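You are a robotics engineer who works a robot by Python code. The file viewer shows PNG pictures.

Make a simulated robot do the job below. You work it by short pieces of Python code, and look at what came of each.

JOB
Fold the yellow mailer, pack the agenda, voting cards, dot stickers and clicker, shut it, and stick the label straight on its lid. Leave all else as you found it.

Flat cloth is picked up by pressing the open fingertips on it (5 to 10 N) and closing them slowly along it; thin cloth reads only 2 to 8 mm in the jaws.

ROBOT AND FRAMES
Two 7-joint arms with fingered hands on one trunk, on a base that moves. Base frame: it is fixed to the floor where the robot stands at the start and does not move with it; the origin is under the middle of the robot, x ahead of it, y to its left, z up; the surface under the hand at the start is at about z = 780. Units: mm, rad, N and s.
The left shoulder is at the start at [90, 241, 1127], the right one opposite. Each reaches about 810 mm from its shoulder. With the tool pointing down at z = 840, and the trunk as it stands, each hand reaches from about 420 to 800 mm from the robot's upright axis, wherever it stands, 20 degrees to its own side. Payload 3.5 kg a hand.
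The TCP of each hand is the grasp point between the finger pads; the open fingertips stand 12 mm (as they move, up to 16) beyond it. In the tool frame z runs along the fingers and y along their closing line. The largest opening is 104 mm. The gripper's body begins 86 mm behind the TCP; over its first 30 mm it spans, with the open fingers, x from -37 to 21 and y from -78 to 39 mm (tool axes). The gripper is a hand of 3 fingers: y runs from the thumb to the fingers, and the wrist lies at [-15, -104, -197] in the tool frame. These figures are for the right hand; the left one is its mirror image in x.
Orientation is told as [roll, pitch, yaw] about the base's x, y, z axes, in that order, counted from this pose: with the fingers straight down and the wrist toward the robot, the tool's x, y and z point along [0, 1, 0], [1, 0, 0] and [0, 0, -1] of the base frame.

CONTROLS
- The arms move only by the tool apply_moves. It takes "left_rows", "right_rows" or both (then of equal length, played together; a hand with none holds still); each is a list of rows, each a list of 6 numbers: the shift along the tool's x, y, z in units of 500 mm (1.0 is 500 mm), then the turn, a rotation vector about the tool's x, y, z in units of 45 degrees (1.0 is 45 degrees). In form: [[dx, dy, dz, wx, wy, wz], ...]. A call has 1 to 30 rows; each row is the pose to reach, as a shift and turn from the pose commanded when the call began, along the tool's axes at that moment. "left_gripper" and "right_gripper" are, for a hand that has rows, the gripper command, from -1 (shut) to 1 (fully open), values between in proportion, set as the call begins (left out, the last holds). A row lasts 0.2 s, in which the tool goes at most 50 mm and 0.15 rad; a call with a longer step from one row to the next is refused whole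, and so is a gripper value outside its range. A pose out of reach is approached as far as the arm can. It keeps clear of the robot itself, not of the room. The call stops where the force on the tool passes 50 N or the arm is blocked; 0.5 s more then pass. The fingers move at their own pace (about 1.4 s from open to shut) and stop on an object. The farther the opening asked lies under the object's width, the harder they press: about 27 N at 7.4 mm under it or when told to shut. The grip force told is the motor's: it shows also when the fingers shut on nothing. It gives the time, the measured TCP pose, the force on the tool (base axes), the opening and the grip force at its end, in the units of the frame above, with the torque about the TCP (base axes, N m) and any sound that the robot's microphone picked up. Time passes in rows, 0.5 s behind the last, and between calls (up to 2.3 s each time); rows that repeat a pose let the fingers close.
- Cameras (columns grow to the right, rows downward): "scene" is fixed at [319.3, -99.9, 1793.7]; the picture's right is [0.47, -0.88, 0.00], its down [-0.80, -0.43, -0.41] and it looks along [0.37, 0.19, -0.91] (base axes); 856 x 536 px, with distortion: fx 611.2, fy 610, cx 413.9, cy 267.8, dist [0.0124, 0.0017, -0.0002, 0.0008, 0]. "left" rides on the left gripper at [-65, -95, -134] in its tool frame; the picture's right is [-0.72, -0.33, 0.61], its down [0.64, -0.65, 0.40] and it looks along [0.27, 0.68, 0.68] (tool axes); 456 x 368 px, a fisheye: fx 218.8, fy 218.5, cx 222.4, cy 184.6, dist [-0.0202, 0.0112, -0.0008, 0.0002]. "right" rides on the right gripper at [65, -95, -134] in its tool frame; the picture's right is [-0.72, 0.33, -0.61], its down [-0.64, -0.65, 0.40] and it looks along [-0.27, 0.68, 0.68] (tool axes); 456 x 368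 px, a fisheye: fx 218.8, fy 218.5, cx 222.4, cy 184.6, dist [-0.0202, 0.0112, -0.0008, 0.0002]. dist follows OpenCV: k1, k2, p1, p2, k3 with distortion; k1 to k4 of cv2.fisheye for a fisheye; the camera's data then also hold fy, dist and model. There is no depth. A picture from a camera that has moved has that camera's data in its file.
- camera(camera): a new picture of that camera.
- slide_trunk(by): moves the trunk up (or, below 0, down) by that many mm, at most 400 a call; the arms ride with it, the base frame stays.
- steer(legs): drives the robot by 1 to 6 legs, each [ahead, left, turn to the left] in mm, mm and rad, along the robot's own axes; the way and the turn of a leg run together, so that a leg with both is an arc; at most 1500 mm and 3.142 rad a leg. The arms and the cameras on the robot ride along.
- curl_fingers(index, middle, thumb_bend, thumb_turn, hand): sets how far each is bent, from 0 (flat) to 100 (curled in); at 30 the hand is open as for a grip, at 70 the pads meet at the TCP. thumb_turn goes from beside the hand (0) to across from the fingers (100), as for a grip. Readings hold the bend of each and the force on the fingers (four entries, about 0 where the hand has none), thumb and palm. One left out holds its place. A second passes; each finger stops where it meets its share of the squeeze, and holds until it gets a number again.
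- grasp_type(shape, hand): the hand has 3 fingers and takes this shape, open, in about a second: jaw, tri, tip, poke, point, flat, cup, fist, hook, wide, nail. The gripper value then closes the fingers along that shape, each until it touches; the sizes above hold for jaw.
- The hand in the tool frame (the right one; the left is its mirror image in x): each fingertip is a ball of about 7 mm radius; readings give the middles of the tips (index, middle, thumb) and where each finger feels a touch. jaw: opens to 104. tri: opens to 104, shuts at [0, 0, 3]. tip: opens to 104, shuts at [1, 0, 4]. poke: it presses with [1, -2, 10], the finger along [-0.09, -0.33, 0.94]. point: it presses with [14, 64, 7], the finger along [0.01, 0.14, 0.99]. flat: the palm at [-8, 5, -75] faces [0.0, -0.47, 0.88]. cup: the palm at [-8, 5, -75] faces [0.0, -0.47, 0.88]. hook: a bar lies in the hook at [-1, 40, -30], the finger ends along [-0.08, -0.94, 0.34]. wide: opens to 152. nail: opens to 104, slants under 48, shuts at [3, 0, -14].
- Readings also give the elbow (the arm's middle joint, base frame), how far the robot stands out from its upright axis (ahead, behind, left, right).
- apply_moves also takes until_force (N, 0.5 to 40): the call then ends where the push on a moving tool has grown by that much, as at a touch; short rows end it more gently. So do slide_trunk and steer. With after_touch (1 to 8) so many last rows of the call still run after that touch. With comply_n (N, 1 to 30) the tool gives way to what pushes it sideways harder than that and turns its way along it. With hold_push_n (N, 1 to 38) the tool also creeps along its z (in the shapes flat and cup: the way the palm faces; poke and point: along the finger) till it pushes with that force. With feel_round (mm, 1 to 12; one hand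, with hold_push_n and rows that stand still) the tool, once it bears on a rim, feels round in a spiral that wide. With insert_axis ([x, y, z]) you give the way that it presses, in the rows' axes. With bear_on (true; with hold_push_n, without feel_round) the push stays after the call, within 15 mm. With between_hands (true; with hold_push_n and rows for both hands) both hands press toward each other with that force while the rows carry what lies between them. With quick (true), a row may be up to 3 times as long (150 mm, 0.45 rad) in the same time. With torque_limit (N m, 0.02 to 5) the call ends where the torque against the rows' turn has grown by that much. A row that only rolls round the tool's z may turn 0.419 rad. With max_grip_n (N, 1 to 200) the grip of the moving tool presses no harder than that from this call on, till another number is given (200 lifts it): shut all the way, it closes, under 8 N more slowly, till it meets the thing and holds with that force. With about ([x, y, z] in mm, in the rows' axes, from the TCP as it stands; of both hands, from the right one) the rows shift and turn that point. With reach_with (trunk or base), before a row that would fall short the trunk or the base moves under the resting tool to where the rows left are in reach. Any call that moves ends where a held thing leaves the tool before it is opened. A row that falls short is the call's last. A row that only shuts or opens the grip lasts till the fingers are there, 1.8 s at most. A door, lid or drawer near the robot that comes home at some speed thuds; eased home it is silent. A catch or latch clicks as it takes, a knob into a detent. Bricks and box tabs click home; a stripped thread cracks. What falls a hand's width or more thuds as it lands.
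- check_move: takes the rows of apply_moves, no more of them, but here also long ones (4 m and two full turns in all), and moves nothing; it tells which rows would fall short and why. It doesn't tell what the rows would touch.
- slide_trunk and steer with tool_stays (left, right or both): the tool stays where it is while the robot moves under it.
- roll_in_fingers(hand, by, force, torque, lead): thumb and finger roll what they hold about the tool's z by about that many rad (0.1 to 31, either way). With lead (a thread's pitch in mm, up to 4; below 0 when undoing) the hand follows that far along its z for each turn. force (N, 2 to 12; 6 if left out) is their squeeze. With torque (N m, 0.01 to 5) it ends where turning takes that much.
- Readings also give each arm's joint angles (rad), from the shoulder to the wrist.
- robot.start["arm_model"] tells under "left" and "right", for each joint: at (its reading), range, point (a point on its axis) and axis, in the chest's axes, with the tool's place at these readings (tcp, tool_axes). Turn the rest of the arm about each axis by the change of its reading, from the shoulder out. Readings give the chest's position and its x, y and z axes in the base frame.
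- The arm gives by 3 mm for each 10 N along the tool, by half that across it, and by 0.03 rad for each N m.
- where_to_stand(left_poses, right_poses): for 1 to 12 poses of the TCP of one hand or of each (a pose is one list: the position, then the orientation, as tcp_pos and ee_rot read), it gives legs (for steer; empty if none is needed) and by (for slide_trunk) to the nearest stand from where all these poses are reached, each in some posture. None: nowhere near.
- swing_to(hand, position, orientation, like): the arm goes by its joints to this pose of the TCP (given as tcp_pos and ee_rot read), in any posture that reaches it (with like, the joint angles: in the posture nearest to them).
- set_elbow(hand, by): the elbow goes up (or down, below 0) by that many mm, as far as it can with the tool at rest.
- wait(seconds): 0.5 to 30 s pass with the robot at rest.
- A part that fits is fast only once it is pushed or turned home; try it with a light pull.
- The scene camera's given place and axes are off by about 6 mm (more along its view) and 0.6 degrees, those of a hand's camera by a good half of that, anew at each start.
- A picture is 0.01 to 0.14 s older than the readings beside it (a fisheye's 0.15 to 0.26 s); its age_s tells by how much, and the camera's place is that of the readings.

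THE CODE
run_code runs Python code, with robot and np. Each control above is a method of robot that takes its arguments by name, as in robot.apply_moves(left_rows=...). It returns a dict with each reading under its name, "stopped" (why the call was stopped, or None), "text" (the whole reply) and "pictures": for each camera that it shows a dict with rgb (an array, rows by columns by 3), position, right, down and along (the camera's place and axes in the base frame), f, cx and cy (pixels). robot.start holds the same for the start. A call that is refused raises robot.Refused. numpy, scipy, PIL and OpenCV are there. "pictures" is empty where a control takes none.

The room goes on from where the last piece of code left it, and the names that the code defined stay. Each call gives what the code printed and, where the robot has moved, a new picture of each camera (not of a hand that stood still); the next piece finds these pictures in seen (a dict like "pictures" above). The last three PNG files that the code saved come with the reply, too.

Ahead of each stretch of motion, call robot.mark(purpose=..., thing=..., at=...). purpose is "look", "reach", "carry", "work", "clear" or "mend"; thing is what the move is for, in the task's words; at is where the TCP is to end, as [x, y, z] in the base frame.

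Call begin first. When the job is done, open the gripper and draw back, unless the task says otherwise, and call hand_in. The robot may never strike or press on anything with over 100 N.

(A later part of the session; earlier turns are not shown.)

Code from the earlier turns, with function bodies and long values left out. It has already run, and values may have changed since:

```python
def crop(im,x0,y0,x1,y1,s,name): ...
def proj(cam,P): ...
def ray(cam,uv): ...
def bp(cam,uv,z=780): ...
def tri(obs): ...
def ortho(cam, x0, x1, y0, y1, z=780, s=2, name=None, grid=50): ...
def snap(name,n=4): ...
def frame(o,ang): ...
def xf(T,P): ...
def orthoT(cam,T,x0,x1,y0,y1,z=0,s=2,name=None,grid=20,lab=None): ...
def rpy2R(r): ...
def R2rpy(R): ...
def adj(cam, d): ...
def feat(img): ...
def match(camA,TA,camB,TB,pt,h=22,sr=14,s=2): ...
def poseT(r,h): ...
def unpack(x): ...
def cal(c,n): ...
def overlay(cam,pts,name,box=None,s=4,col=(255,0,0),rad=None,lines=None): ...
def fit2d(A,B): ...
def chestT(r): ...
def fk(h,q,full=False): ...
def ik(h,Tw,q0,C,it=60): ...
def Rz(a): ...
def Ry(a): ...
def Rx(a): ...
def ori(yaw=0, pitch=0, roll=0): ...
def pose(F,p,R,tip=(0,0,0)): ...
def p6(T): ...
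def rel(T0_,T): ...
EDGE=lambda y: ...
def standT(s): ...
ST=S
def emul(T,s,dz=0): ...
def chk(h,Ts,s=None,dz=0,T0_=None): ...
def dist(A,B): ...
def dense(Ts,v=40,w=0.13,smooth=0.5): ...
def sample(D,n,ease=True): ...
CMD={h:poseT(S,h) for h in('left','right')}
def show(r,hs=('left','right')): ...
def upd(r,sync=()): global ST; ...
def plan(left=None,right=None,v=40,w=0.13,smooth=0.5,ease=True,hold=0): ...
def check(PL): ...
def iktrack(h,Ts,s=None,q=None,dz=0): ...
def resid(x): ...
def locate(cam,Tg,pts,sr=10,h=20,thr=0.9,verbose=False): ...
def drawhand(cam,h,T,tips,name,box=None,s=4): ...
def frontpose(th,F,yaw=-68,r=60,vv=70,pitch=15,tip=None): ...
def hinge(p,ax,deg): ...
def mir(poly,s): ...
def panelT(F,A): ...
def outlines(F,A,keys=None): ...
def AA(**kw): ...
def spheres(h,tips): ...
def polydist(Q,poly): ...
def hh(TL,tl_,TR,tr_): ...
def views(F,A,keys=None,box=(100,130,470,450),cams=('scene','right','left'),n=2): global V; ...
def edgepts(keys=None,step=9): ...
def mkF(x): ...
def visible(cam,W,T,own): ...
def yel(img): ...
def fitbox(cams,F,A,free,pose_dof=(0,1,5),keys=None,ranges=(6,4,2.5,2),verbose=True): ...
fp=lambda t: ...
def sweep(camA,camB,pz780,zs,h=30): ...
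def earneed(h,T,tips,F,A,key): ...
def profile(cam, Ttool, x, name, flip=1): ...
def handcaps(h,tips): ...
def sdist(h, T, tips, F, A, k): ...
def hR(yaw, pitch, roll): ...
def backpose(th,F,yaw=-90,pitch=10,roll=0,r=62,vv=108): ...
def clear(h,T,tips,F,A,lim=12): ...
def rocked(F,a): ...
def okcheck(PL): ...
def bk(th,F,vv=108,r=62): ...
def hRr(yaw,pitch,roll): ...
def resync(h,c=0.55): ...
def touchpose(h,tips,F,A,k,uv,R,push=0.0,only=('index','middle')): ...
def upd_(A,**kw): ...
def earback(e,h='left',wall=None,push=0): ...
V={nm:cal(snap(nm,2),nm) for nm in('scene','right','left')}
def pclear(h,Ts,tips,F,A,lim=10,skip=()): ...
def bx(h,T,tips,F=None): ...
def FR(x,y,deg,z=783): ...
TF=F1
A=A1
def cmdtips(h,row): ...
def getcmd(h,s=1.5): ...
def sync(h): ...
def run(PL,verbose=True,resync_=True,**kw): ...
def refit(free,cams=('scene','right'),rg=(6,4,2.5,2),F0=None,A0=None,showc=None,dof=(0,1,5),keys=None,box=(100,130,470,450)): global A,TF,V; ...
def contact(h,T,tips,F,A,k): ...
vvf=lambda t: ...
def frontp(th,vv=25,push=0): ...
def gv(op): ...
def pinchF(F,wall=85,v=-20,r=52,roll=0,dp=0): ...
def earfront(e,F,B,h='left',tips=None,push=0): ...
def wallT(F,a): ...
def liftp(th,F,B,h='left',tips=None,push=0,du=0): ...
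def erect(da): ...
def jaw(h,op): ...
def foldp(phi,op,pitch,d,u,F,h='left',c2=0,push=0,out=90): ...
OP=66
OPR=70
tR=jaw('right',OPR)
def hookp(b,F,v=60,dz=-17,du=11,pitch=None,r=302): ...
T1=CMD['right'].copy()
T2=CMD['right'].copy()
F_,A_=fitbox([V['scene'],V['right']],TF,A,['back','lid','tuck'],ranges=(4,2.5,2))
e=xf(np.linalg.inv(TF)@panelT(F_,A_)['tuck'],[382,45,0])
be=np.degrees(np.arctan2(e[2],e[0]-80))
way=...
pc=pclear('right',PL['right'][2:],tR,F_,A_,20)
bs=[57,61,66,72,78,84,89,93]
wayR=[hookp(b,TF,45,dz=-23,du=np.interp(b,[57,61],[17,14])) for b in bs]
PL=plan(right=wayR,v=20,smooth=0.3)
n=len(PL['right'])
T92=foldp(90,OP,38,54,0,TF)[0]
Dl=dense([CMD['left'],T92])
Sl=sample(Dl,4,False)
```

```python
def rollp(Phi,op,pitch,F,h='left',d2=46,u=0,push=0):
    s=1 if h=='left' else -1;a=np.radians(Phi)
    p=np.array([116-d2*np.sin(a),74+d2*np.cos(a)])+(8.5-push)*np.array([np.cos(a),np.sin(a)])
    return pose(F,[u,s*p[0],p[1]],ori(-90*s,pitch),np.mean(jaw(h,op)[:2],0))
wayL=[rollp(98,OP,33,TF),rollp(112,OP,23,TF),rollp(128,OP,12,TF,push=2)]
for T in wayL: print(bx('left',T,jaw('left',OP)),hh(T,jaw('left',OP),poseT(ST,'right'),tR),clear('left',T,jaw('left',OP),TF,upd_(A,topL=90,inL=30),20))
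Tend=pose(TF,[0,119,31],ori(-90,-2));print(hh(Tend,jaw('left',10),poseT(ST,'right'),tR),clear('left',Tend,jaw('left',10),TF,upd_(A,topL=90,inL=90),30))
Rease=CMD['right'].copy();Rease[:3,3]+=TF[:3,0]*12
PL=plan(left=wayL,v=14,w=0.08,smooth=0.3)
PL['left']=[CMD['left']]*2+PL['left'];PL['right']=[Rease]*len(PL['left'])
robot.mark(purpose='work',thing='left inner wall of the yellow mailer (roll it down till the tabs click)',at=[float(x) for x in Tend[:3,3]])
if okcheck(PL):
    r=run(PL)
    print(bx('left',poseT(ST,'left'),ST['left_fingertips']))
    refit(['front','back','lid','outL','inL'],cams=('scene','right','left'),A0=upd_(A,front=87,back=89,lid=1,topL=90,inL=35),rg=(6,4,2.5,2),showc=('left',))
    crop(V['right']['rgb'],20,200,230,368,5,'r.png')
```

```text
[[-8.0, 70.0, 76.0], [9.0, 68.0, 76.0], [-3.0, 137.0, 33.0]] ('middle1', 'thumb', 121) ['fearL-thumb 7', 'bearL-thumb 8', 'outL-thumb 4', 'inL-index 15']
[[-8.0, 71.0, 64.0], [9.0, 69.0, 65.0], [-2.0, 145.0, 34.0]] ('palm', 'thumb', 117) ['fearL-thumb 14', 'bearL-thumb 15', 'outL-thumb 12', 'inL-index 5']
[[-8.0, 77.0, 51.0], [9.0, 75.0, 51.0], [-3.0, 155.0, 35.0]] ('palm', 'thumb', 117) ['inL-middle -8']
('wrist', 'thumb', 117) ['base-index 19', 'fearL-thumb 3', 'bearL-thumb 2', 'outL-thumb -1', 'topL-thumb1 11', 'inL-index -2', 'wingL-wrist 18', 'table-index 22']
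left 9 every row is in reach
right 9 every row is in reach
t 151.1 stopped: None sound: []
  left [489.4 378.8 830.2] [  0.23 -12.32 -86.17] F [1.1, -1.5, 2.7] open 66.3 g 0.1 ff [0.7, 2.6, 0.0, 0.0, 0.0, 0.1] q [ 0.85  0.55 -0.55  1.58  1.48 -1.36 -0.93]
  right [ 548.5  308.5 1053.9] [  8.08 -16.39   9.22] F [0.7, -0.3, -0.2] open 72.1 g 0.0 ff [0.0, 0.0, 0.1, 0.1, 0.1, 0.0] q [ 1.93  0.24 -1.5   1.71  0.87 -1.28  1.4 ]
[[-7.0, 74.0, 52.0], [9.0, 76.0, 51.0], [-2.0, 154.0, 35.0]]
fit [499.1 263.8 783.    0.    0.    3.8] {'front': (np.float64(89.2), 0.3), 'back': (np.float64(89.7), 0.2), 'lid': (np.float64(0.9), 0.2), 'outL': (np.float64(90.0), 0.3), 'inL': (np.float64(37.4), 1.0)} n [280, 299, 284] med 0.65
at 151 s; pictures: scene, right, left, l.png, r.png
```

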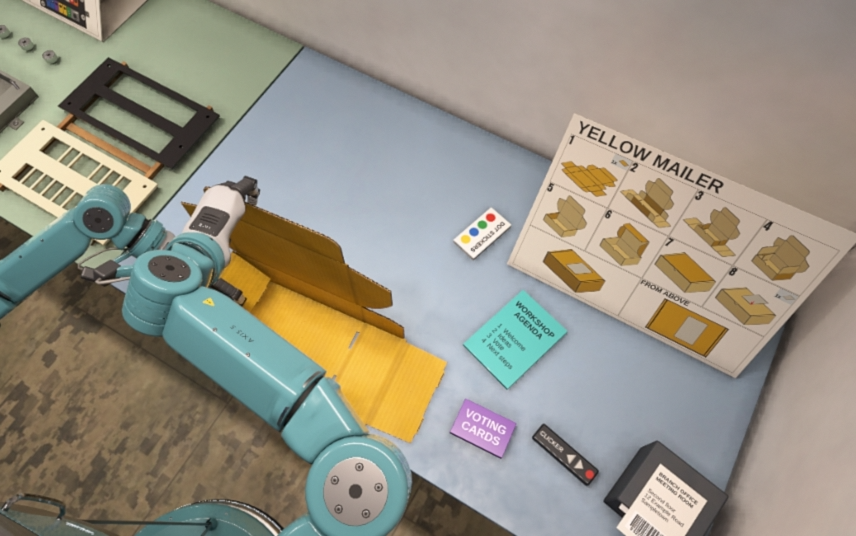

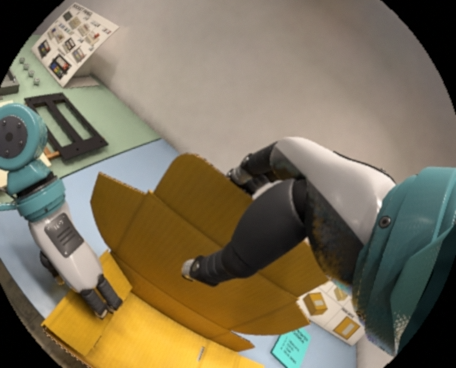

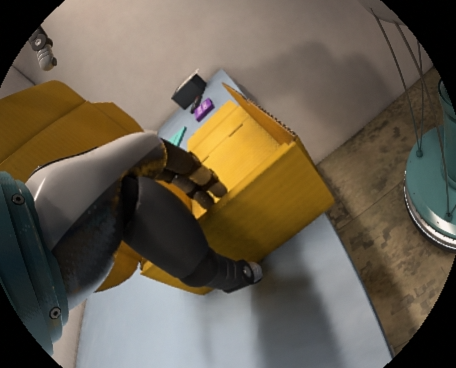

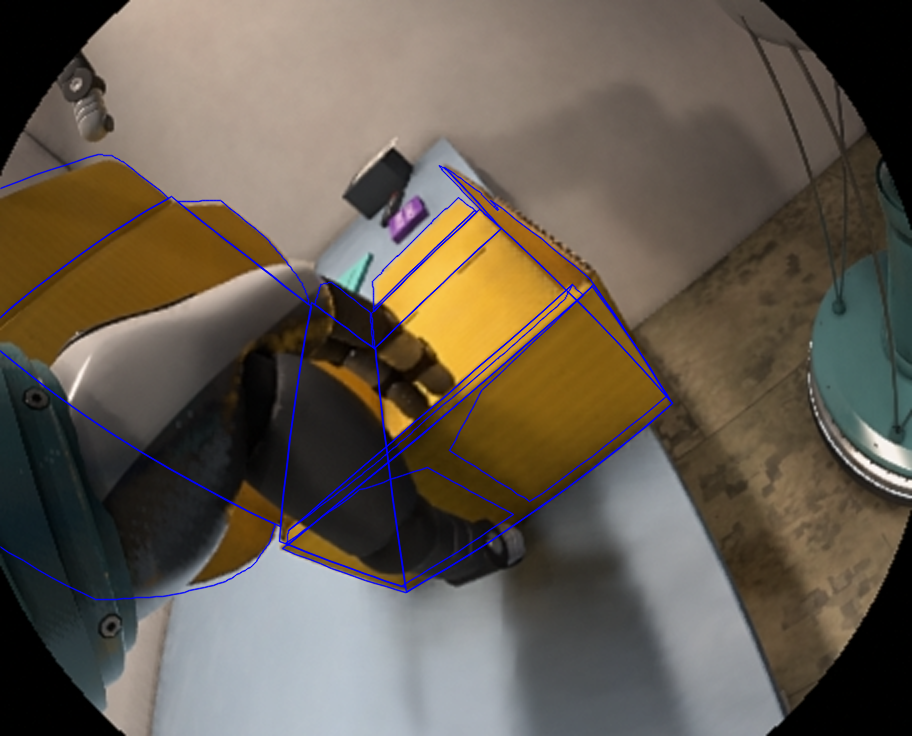

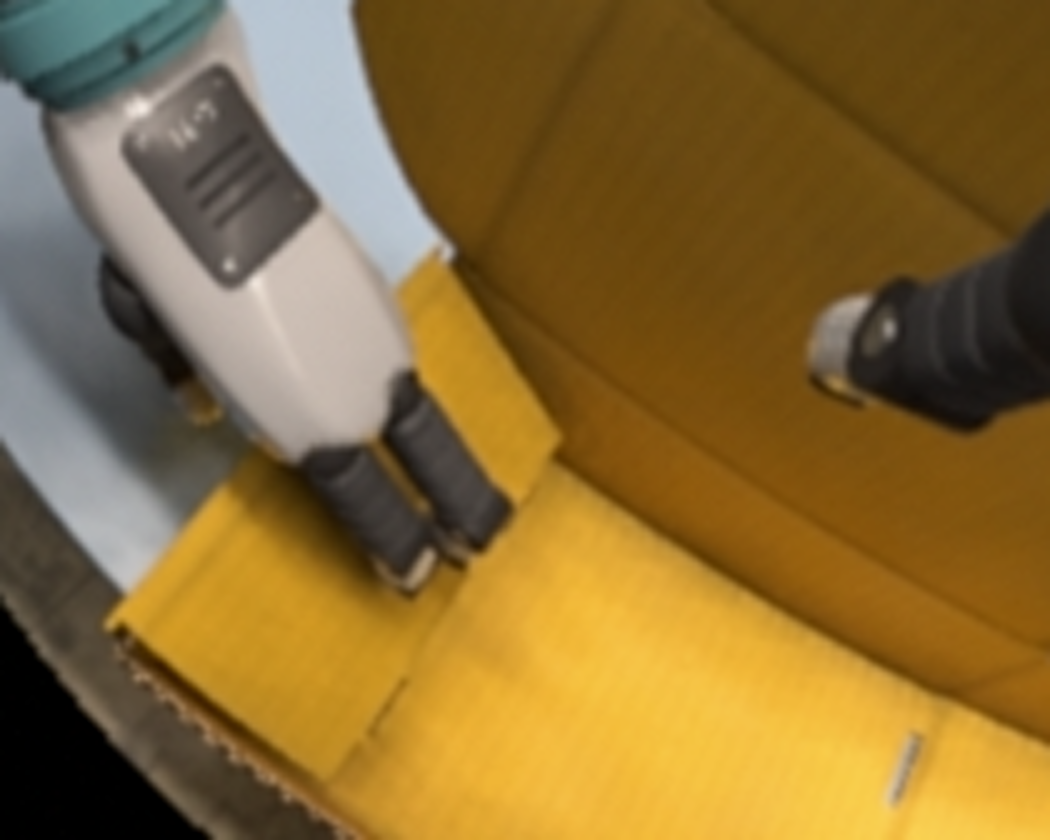

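```python
Tend=pose(TF,[0,119,32],ori(-90,0))
PL=plan(left=[pose(TF,[0,117,37],ori(-90,5)),Tend],v=6,w=0.07,smooth=0.2,ease=False,hold=1)
print(len(PL['left']))
r=run(PL,left_gripper=gv(6))
print(r['text'][-400:])
print(ST['left_fingertips'],ST.get('left_touch'),bx('left',poseT(ST,'left'),ST['left_fingertips']))
refit(['front','back','lid','outL'],cams=('scene','right','left'),A0=upd_(A,topL=90,inL=88),rg=(6,4,2.5,2),showc=('left',))
crop(V['right']['rgb'],20,200,230,368,5,'r.png')
```

```text
4
t 152.5 stopped: None sound: []
  left [491.4 381.3 815.2] [ -0.11  -0.11 -86.23] F [0.3, -1.4, 3.9] open 48.6 g 4.9 ff [0.0, 2.2, 0.0, 0.1, 0.1, 0.0] q [ 0.94  0.52 -0.67  1.57  1.32 -1.44 -0.81]
 -1.496, 1.707, 0.873, -1.286, 1.403]
right_elbow: [339.0, -30.0, 1178.9]
left joints allow a turn about the tool's z of: [2.269, -2.094]
trunk travel left (down, up): [-226.0, 528.0]
robot x, y, heading: [-34.1, 268.9, -0.041]
stands out: [643.0, 240.0, 452.0, 337.0]
chest position: [36.3, 265.6, 1131.6]
chest axes: [[0.9801, -0.0407, -0.1945], [0.0415, 0.9991, 0.0002], [0.1944, -0.0083, 0.9809]]
[[-5.3, 43.6, 3.8], [10.5, 41.7, 3.7], [-0.3, -14.7, 3.4]] [None, [10.7, 37.5, 7.3], None] [[-5.0, 74.0, 28.0], [11.0, 76.0, 29.0], [-0.0, 132.0, 29.0]]
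fit [498.8 266.4 783.    0.    0.    3.7] {'front': (np.float64(89.2), 0.2), 'back': (np.float64(89.6), 0.2), 'lid': (np.float64(1.0), 0.2), 'outL': (np.float64(90.1), 0.2)} n [273, 307, 333] med 0.62
at 153 s; pictures: scene, left, l.png, r.png
```

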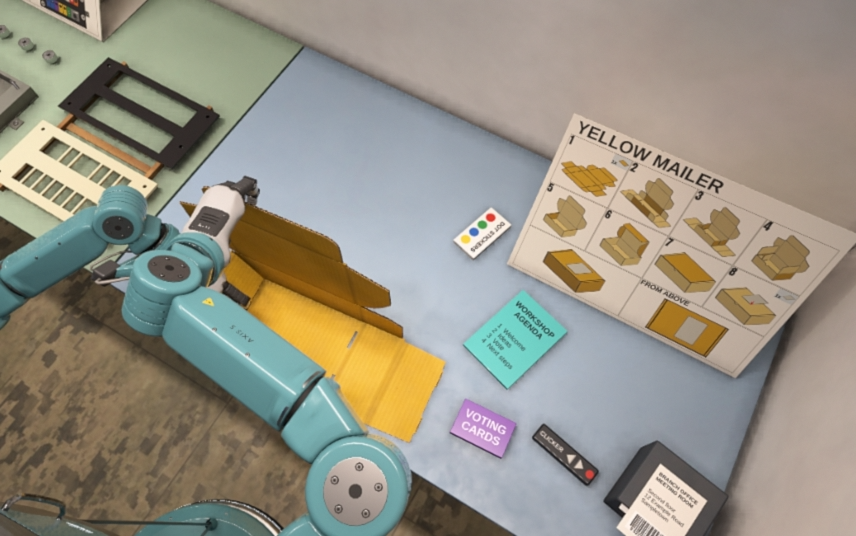

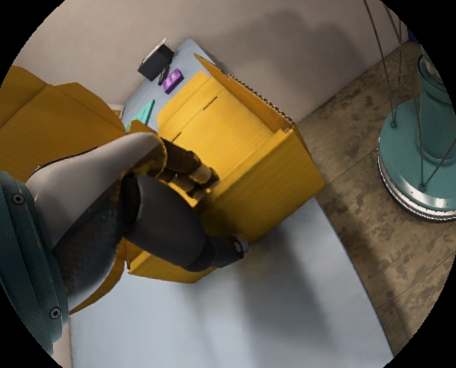

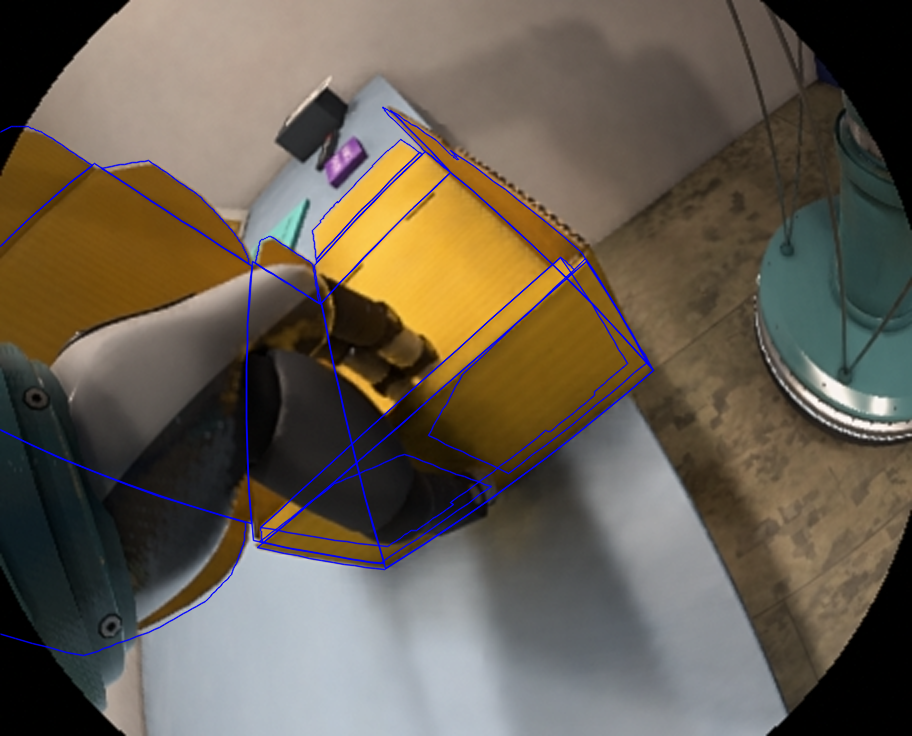

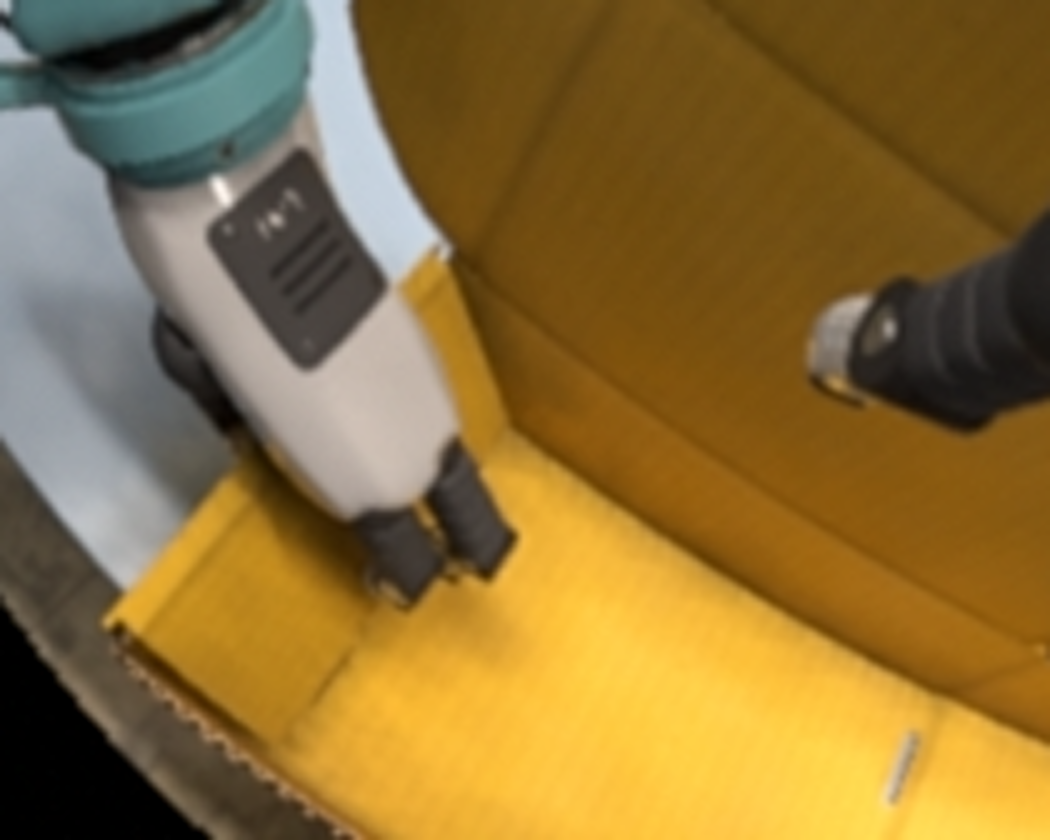

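```python
r=run({'left':[CMD['left']]},left_gripper=-1)
print([l for l in r['text'].split('\n') if not l.startswith(('left_','right_'))])
print(ST['left_fingertips'],ST.get('left_touch'),bx('left',poseT(ST,'left'),ST['left_fingertips']))
V={nm:cal(snap(nm,2),nm) for nm in ('right','left')}
crop(V['right']['rgb'],20,200,230,368,5,'r.png')
```

```text
t 153.5 stopped: None sound: []
  left [491.  381.6 814.5] [ -0.11   0.   -86.23] F [0.2, -0.2, 0.0] open 42.0 g 10.7 ff [0.9, 1.4, 0.1, 0.1, 3.2, 0.1] q [ 0.94  0.52 -0.67  1.57  1.32 -1.44 -0.81]
['t: 153.5', "left joints allow a turn about the tool's z of: [2.269, -2.094]", 'trunk travel left (down, up): [-226.0, 528.0]', 'robot x, y, heading: [-34.1, 268.9, -0.041]', 'stands out: [643.0, 240.0, 453.0, 337.0]', 'chest position: [36.5, 265.8, 1131.6]', 'chest axes: [[0.98, -0.0407, -0.1947], [0.0415, 0.9991, 0.0], [0.1945, -0.008, 0.9809]]']
[[-5.6, 36.5, 3.5], [11.2, 36.3, 3.9], [-1.2, -11.6, 2.2]] [[-5.5, 32.1, 7.4], [11.5, 31.2, 7.0], [-0.7, -6.0, 1.6]] [[-6.0, 79.0, 28.0], [11.0, 79.0, 28.0], [-2.0, 127.0, 29.0]]
at 154 s; pictures: scene, left, r.png
```

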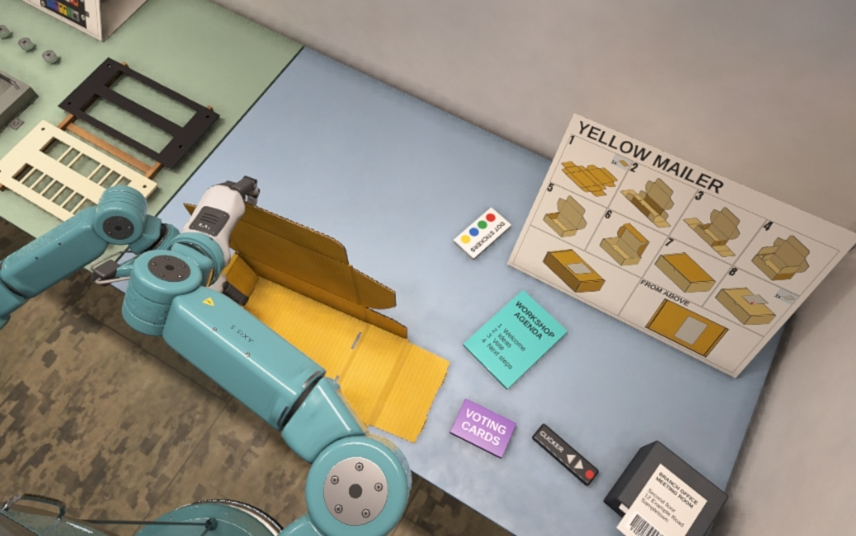

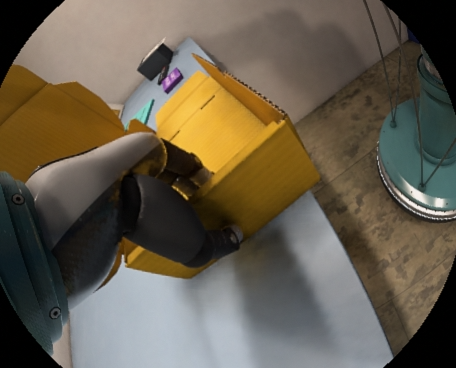

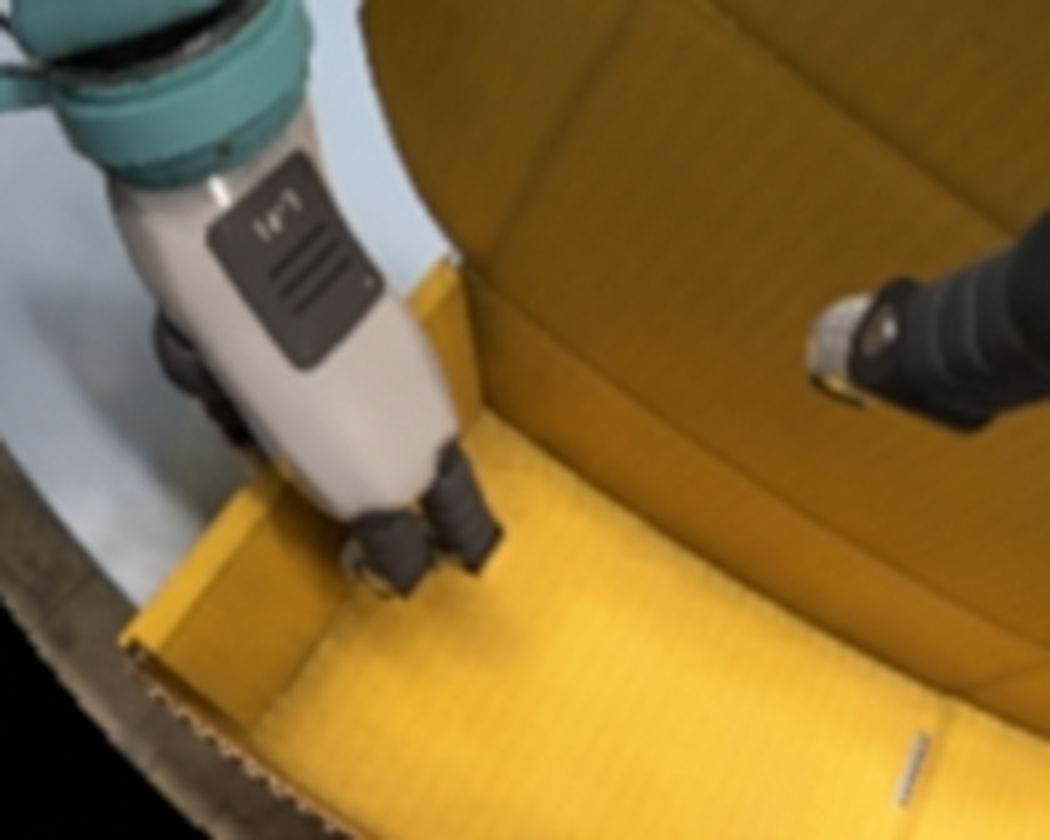

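```python
def snd(r): return [l for l in r['text'].split('\n') if not l.startswith(('left_','right_','trunk','robot x','stands','chest','left joints','right joints'))]
r=upd(robot.wait(seconds=1.5));show(r,['left']);print(snd(r))
print(ST['left_fingertips'],ST.get('left_touch'))
V={nm:cal(snap(nm,2),nm) for nm in ('right','left')}
crop(V['right']['rgb'],20,200,230,368,5,'r.png')
```

```text
t 155.6 stopped: None sound: []
  left [491.1 381.3 814.6] [ -0.11  -0.11 -86.23] F [-0.3, -1.0, 0.8] open 21.5 g 27.1 ff [8.4, 4.7, 0.0, 0.0, 13.4, 0.0] q [ 0.94  0.52 -0.67  1.57  1.32 -1.44 -0.81]
['t: 155.6']
[[-4.7, 22.6, 3.5], [11.1, 22.6, 2.3], [-0.1, 3.9, 0.0]] [[-4.9, 17.9, 2.7], [10.5, 17.9, 2.6], [0.1, 9.1, -1.4]]
at 156 s; pictures: scene, left, r.png
```

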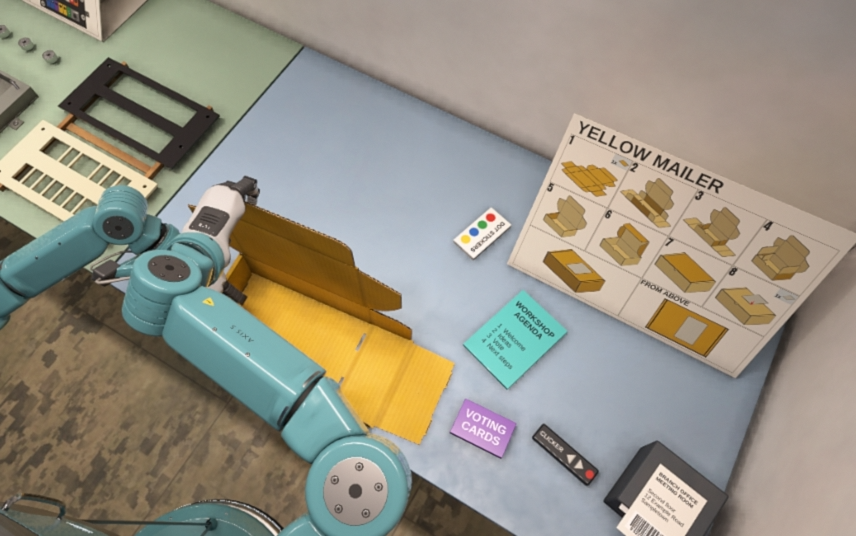

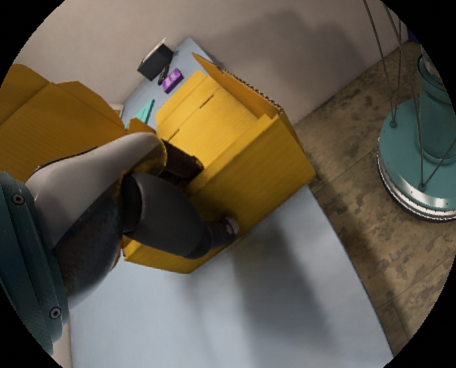

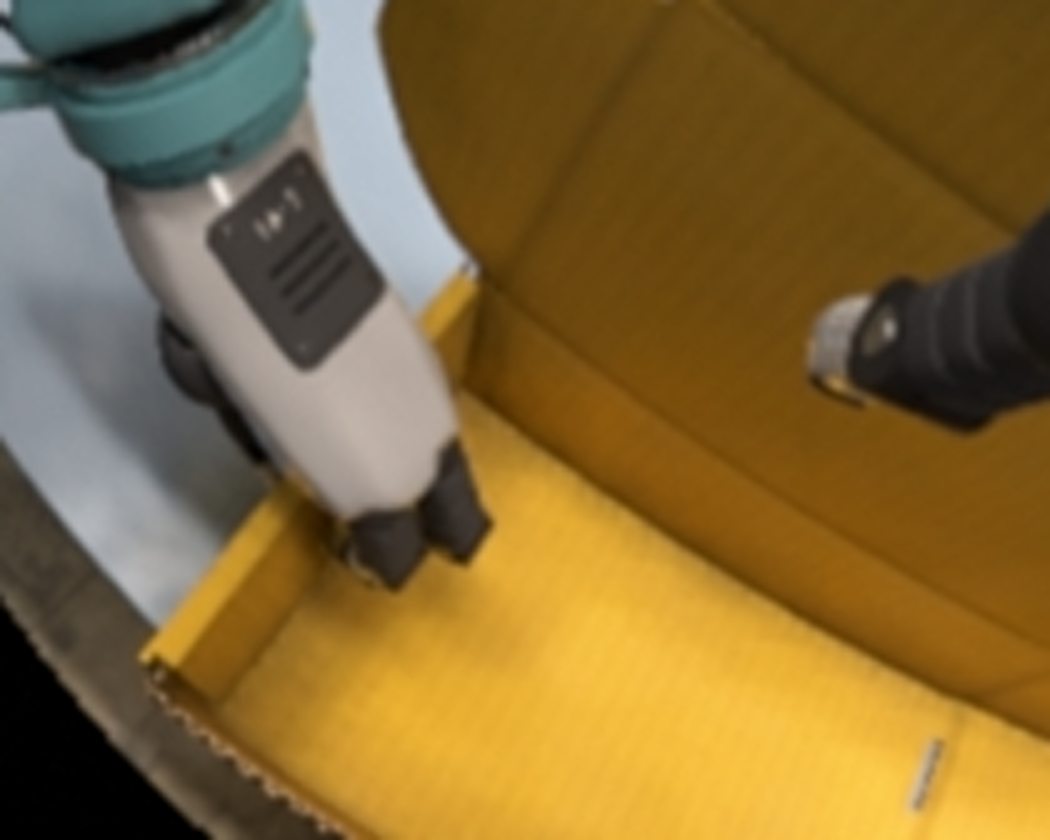

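```python
print(r.keys())
refit(['front','back','lid','outL'],cams=('scene','right','left'),F0=FR(499,250,3.6),A0=upd_(A,topL=90,inL=90),rg=(8,6,4,2.5,2),showc=())
overlay(V['left'],[],'l.png',(200,70,330,220),8,col=(0,0,255),lines=outlines(TF,A,['outL','topL','front']))
crop(V['left']['rgb'],200,70,330,220,8,'l2.png')
crop(V['right']['rgb'],35,280,115,368,11,'r.png')
```

```text
dict_keys(['stopped', 'text', 't', 'left_tcp_pos', 'left_ee_rot', 'left_contact_force', 'left_mean force', 'left_ft_torque', 'left_opening', 'left_grasp_force', 'left_shape', 'left_bend', 'left_finger forces', 'left_fingertips', 'left_touch', 'left_joint angles', 'left_elbow', 'right_tcp_pos', 'right_ee_rot', 'right_contact_force', 'right_mean force', 'right_ft_torque', 'right_opening', 'right_grasp_force', 'right_shape', 'right_bend', 'right_finger forces', 'right_fingertips', 'right_joint angles', 'right_elbow', 'trunk travel left (down, up)', 'robot x, y, heading', 'stands out', 'chest position', 'chest axes', 'pictures'])
fit [501.3 251.8 783.    0.    0.    4. ] {'front': (np.float64(85.1), 0.4), 'back': (np.float64(89.5), 0.1), 'lid': (np.float64(1.3), 0.2), 'outL': (np.float64(89.8), 0.3)} n [316, 323, 354] med 0.66
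at 156 s; pictures: l.png, l2.png, r.png
```

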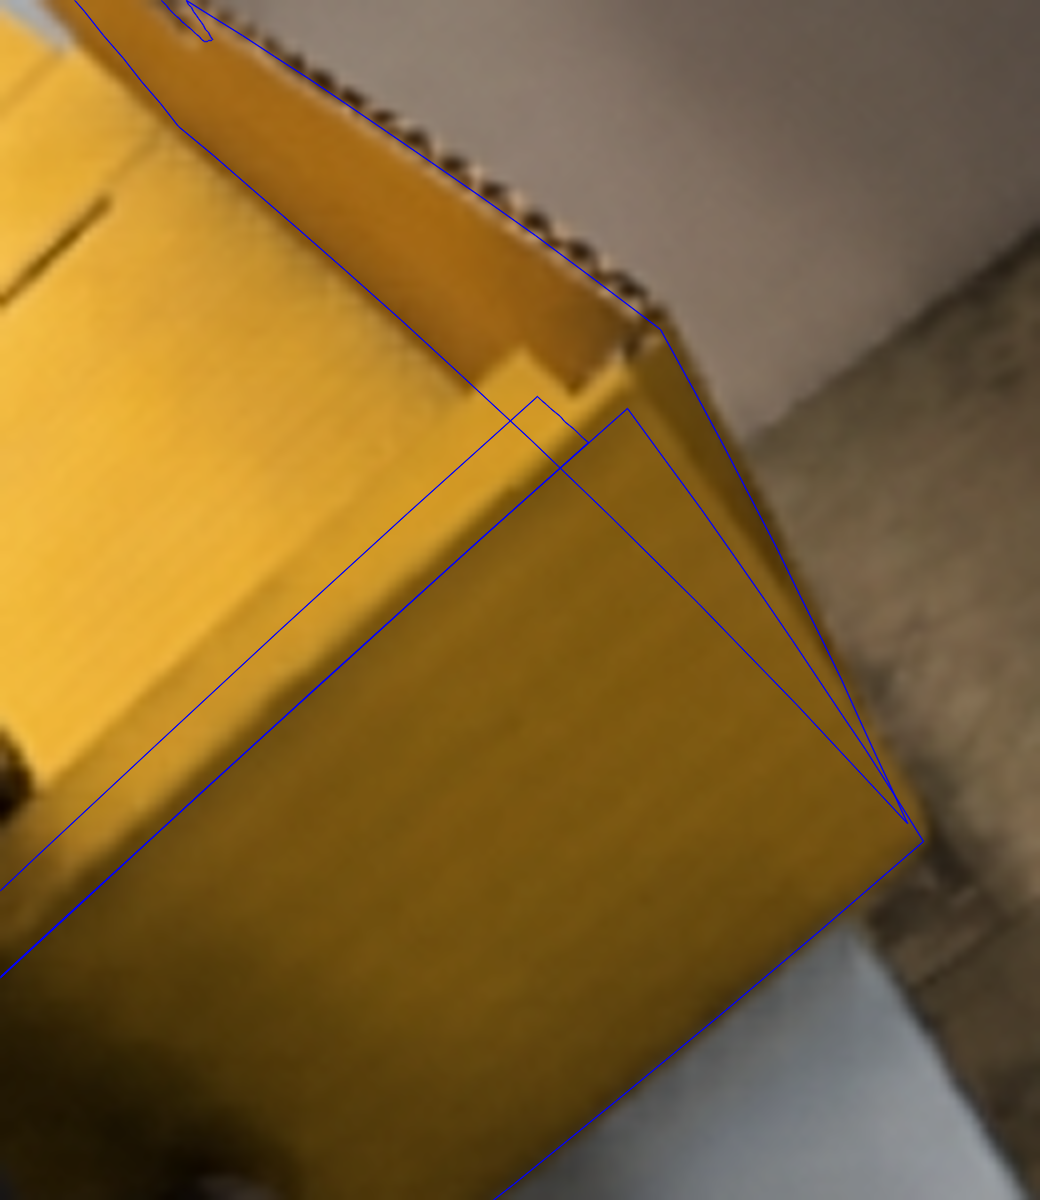

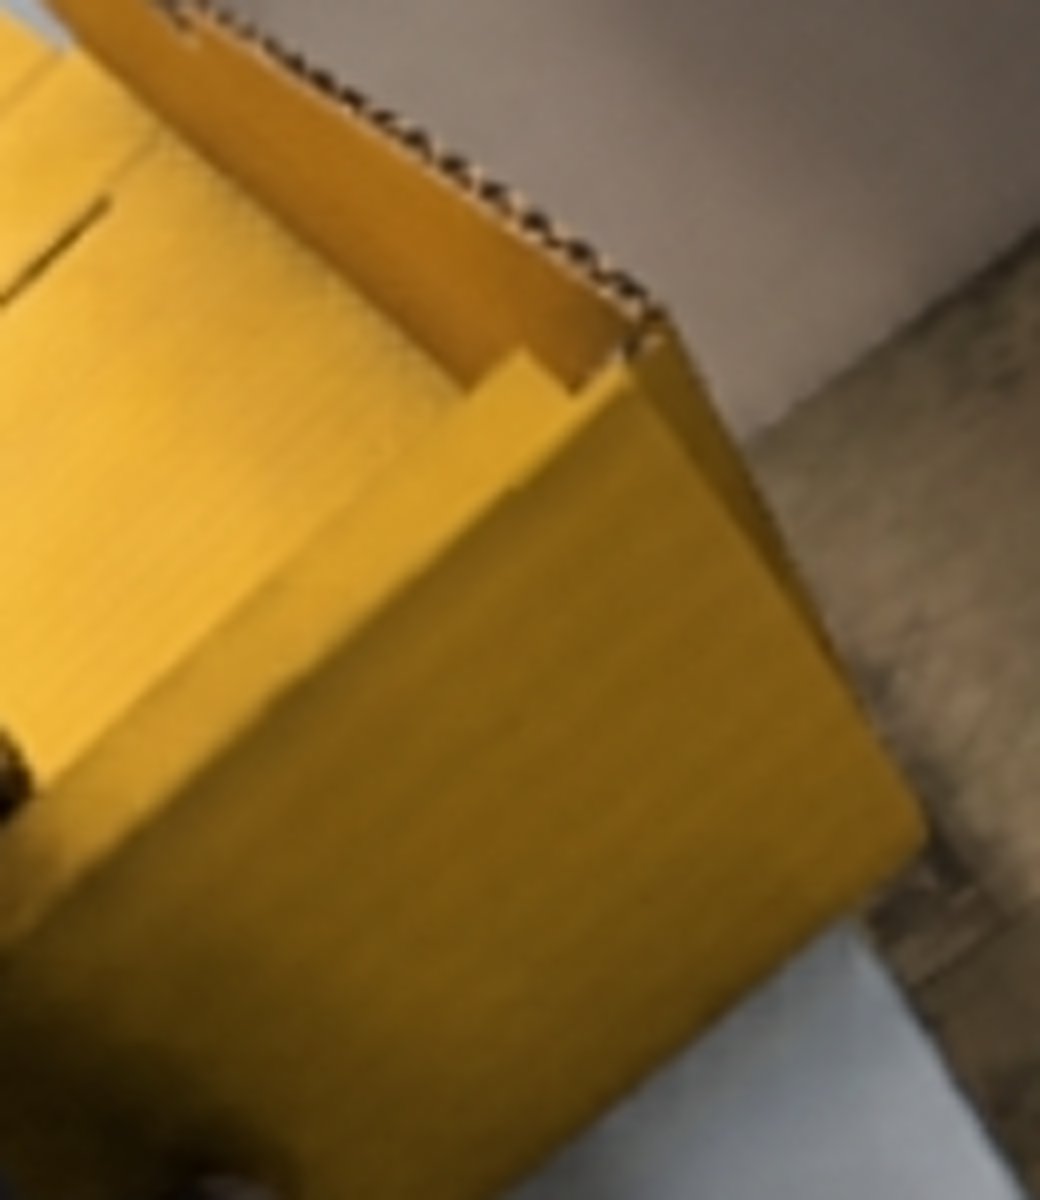

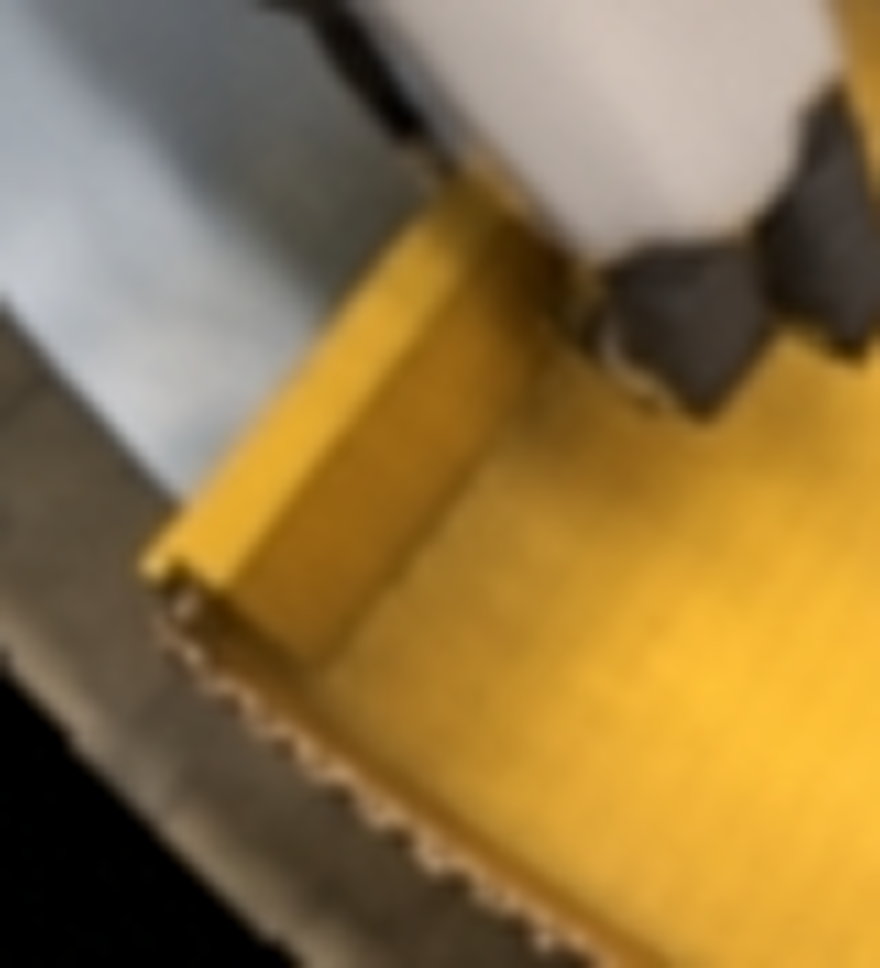

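```python
T0l=CMD['left'].copy()
rows=[]
for dz in (3,6,9,11):
    T=T0l.copy();T[2,3]-=dz;rows.append(T)
r=run({'left':rows});print(snd(r))
print(ST['left_fingertips'],ST.get('left_touch'))
V={nm:cal(snap(nm,2),nm) for nm in ('right','left')}
crop(V['left']['rgb'],200,70,330,220,8,'l2.png')
crop(V['right']['rgb'],35,280,115,368,11,'r.png')
```

```text
!! off by left [6.85 0.01]
t 156.8 stopped: None sound: []
  left [491.1 380.7 811. ] [  0.17  -0.52 -86.29] F [-2.3, 3.2, 13.7] open 17.8 g 26.9 ff [10.5, 7.4, 0.0, 0.1, 21.4, 0.0] q [ 0.93  0.52 -0.67  1.57  1.32 -1.43 -0.83]
['t: 156.8']
[[-5.8, 21.4, 3.2], [10.6, 22.1, 3.3], [0.4, 3.3, -1.7]] [[-6.3, 16.6, 3.9], [11.7, 17.5, 2.4], [-0.2, 8.0, -1.2]]
at 157 s; pictures: scene, left, l2.png, r.png
```

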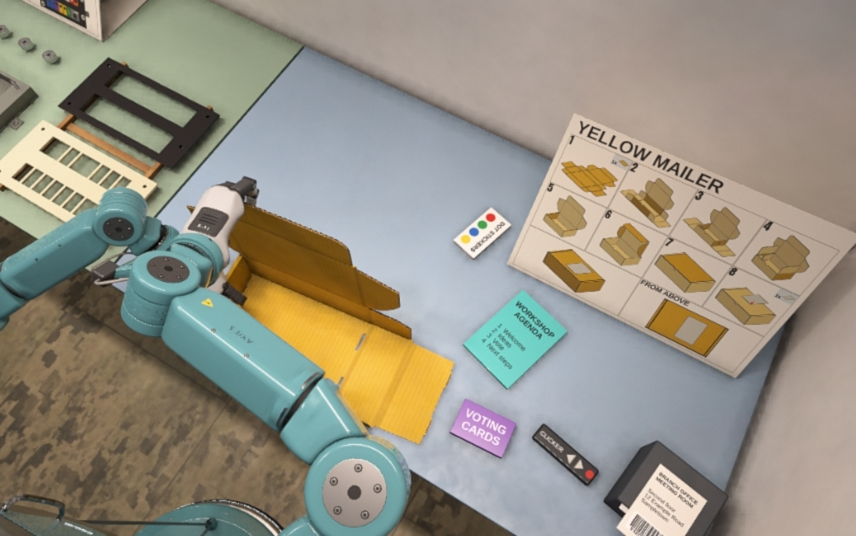

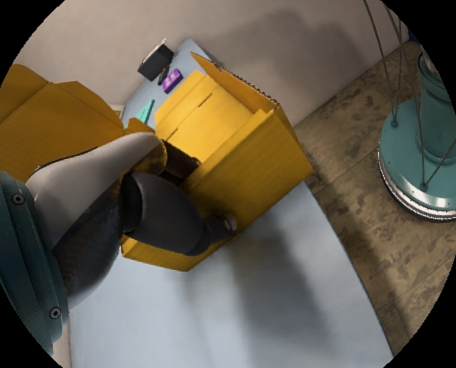

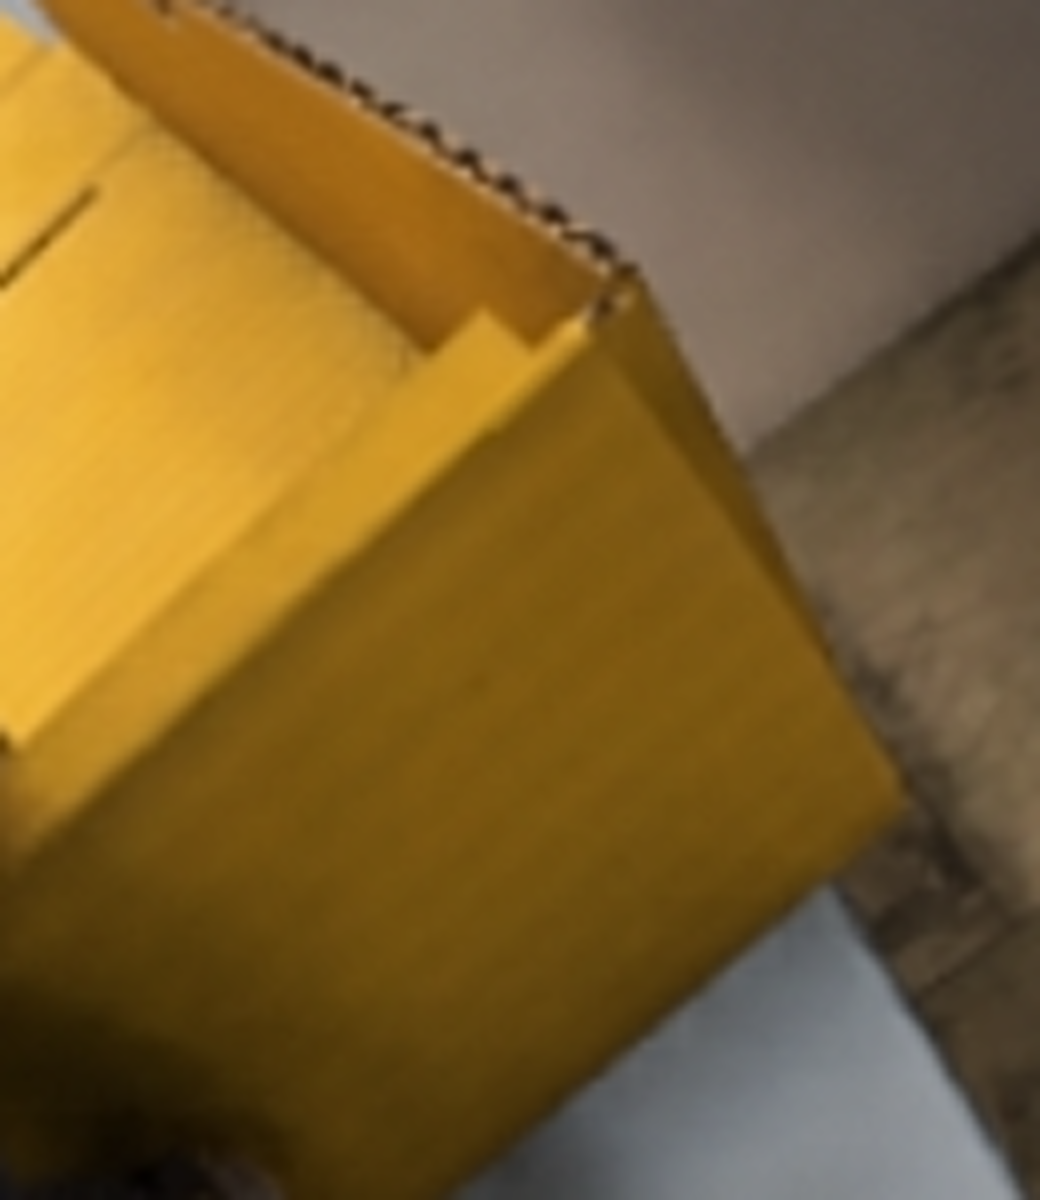

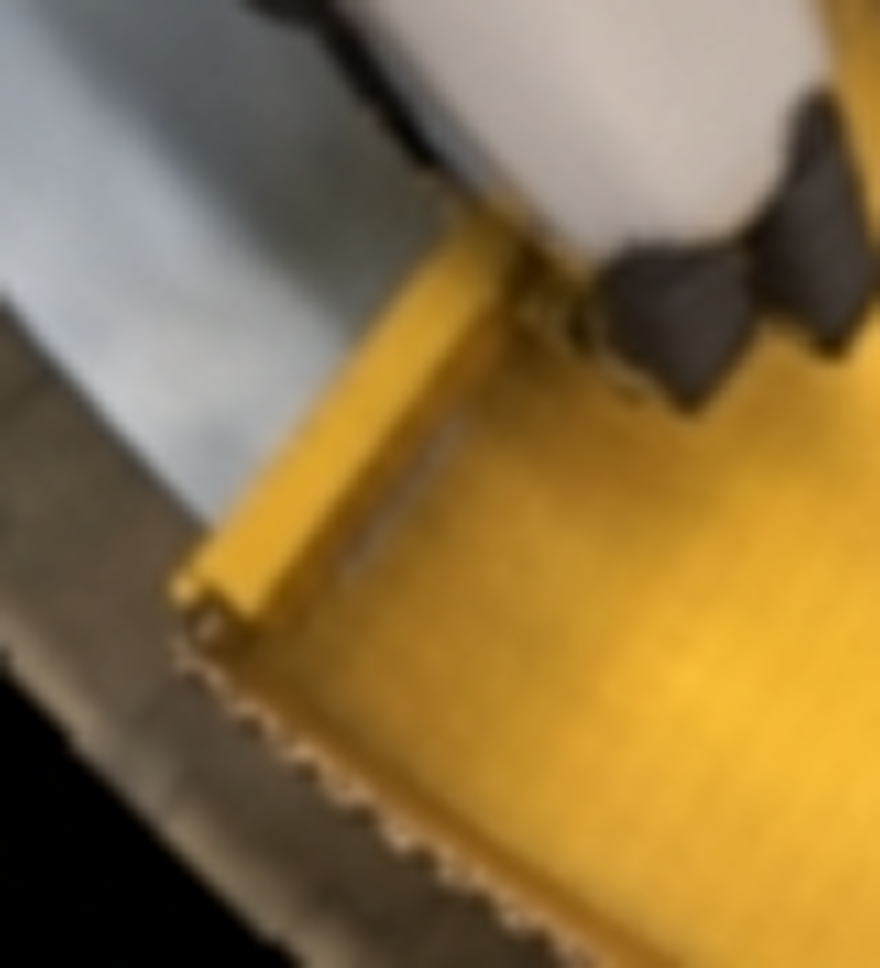

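```python
refit(['front','back','lid','outL'],cams=('scene','right','left'),rg=(4,2.5,2),showc=())
print(xf(np.linalg.inv(TF),V['right']['position']))
V['right']=cal(snap('right',8),'right')
L=[xf(TF,np.array(p,float)) for p in ([[-59,115.5,0],[-26,115.5,0],[-26,119.5,0],[-59,119.5,0],[-59,115.5,0]],[[59,115.5,0],[26,115.5,0],[26,119.5,0],[59,119.5,0],[59,115.5,0]],[[-76,114.5,76],[76,114.5,76],[76,125.5,76],[-76,125.5,76],[-76,114.5,76]],[[-78,-120,0],[-78,116,0]],[[78,-120,0],[78,116,0]],[[59,-115.5,0],[26,-115.5,0],[26,-119.5,0],[59,-119.5,0],[59,-115.5,0]])]
L=[np.concatenate([np.linspace(a,b,12) for a,b in zip(l[:-1],l[1:])]) for l in L]
overlay(V['right'],[],'r.png',(35,240,215,368),7,col=(0,0,255),lines=L)
crop(V['right']['rgb'],35,240,215,368,7,'r2.png')
```

```text
fit [500.6 251.2 783.    0.    0.    4.3] {'front': (np.float64(86.8), 0.3), 'back': (np.float64(89.6), 0.1), 'lid': (np.float64(1.2), 0.2), 'outL': (np.float64(92.2), 0.2)} n [322, 315, 364] med 0.63
[-88.59  85.26 383.7 ]
at 157 s; pictures: r.png, r2.png
```

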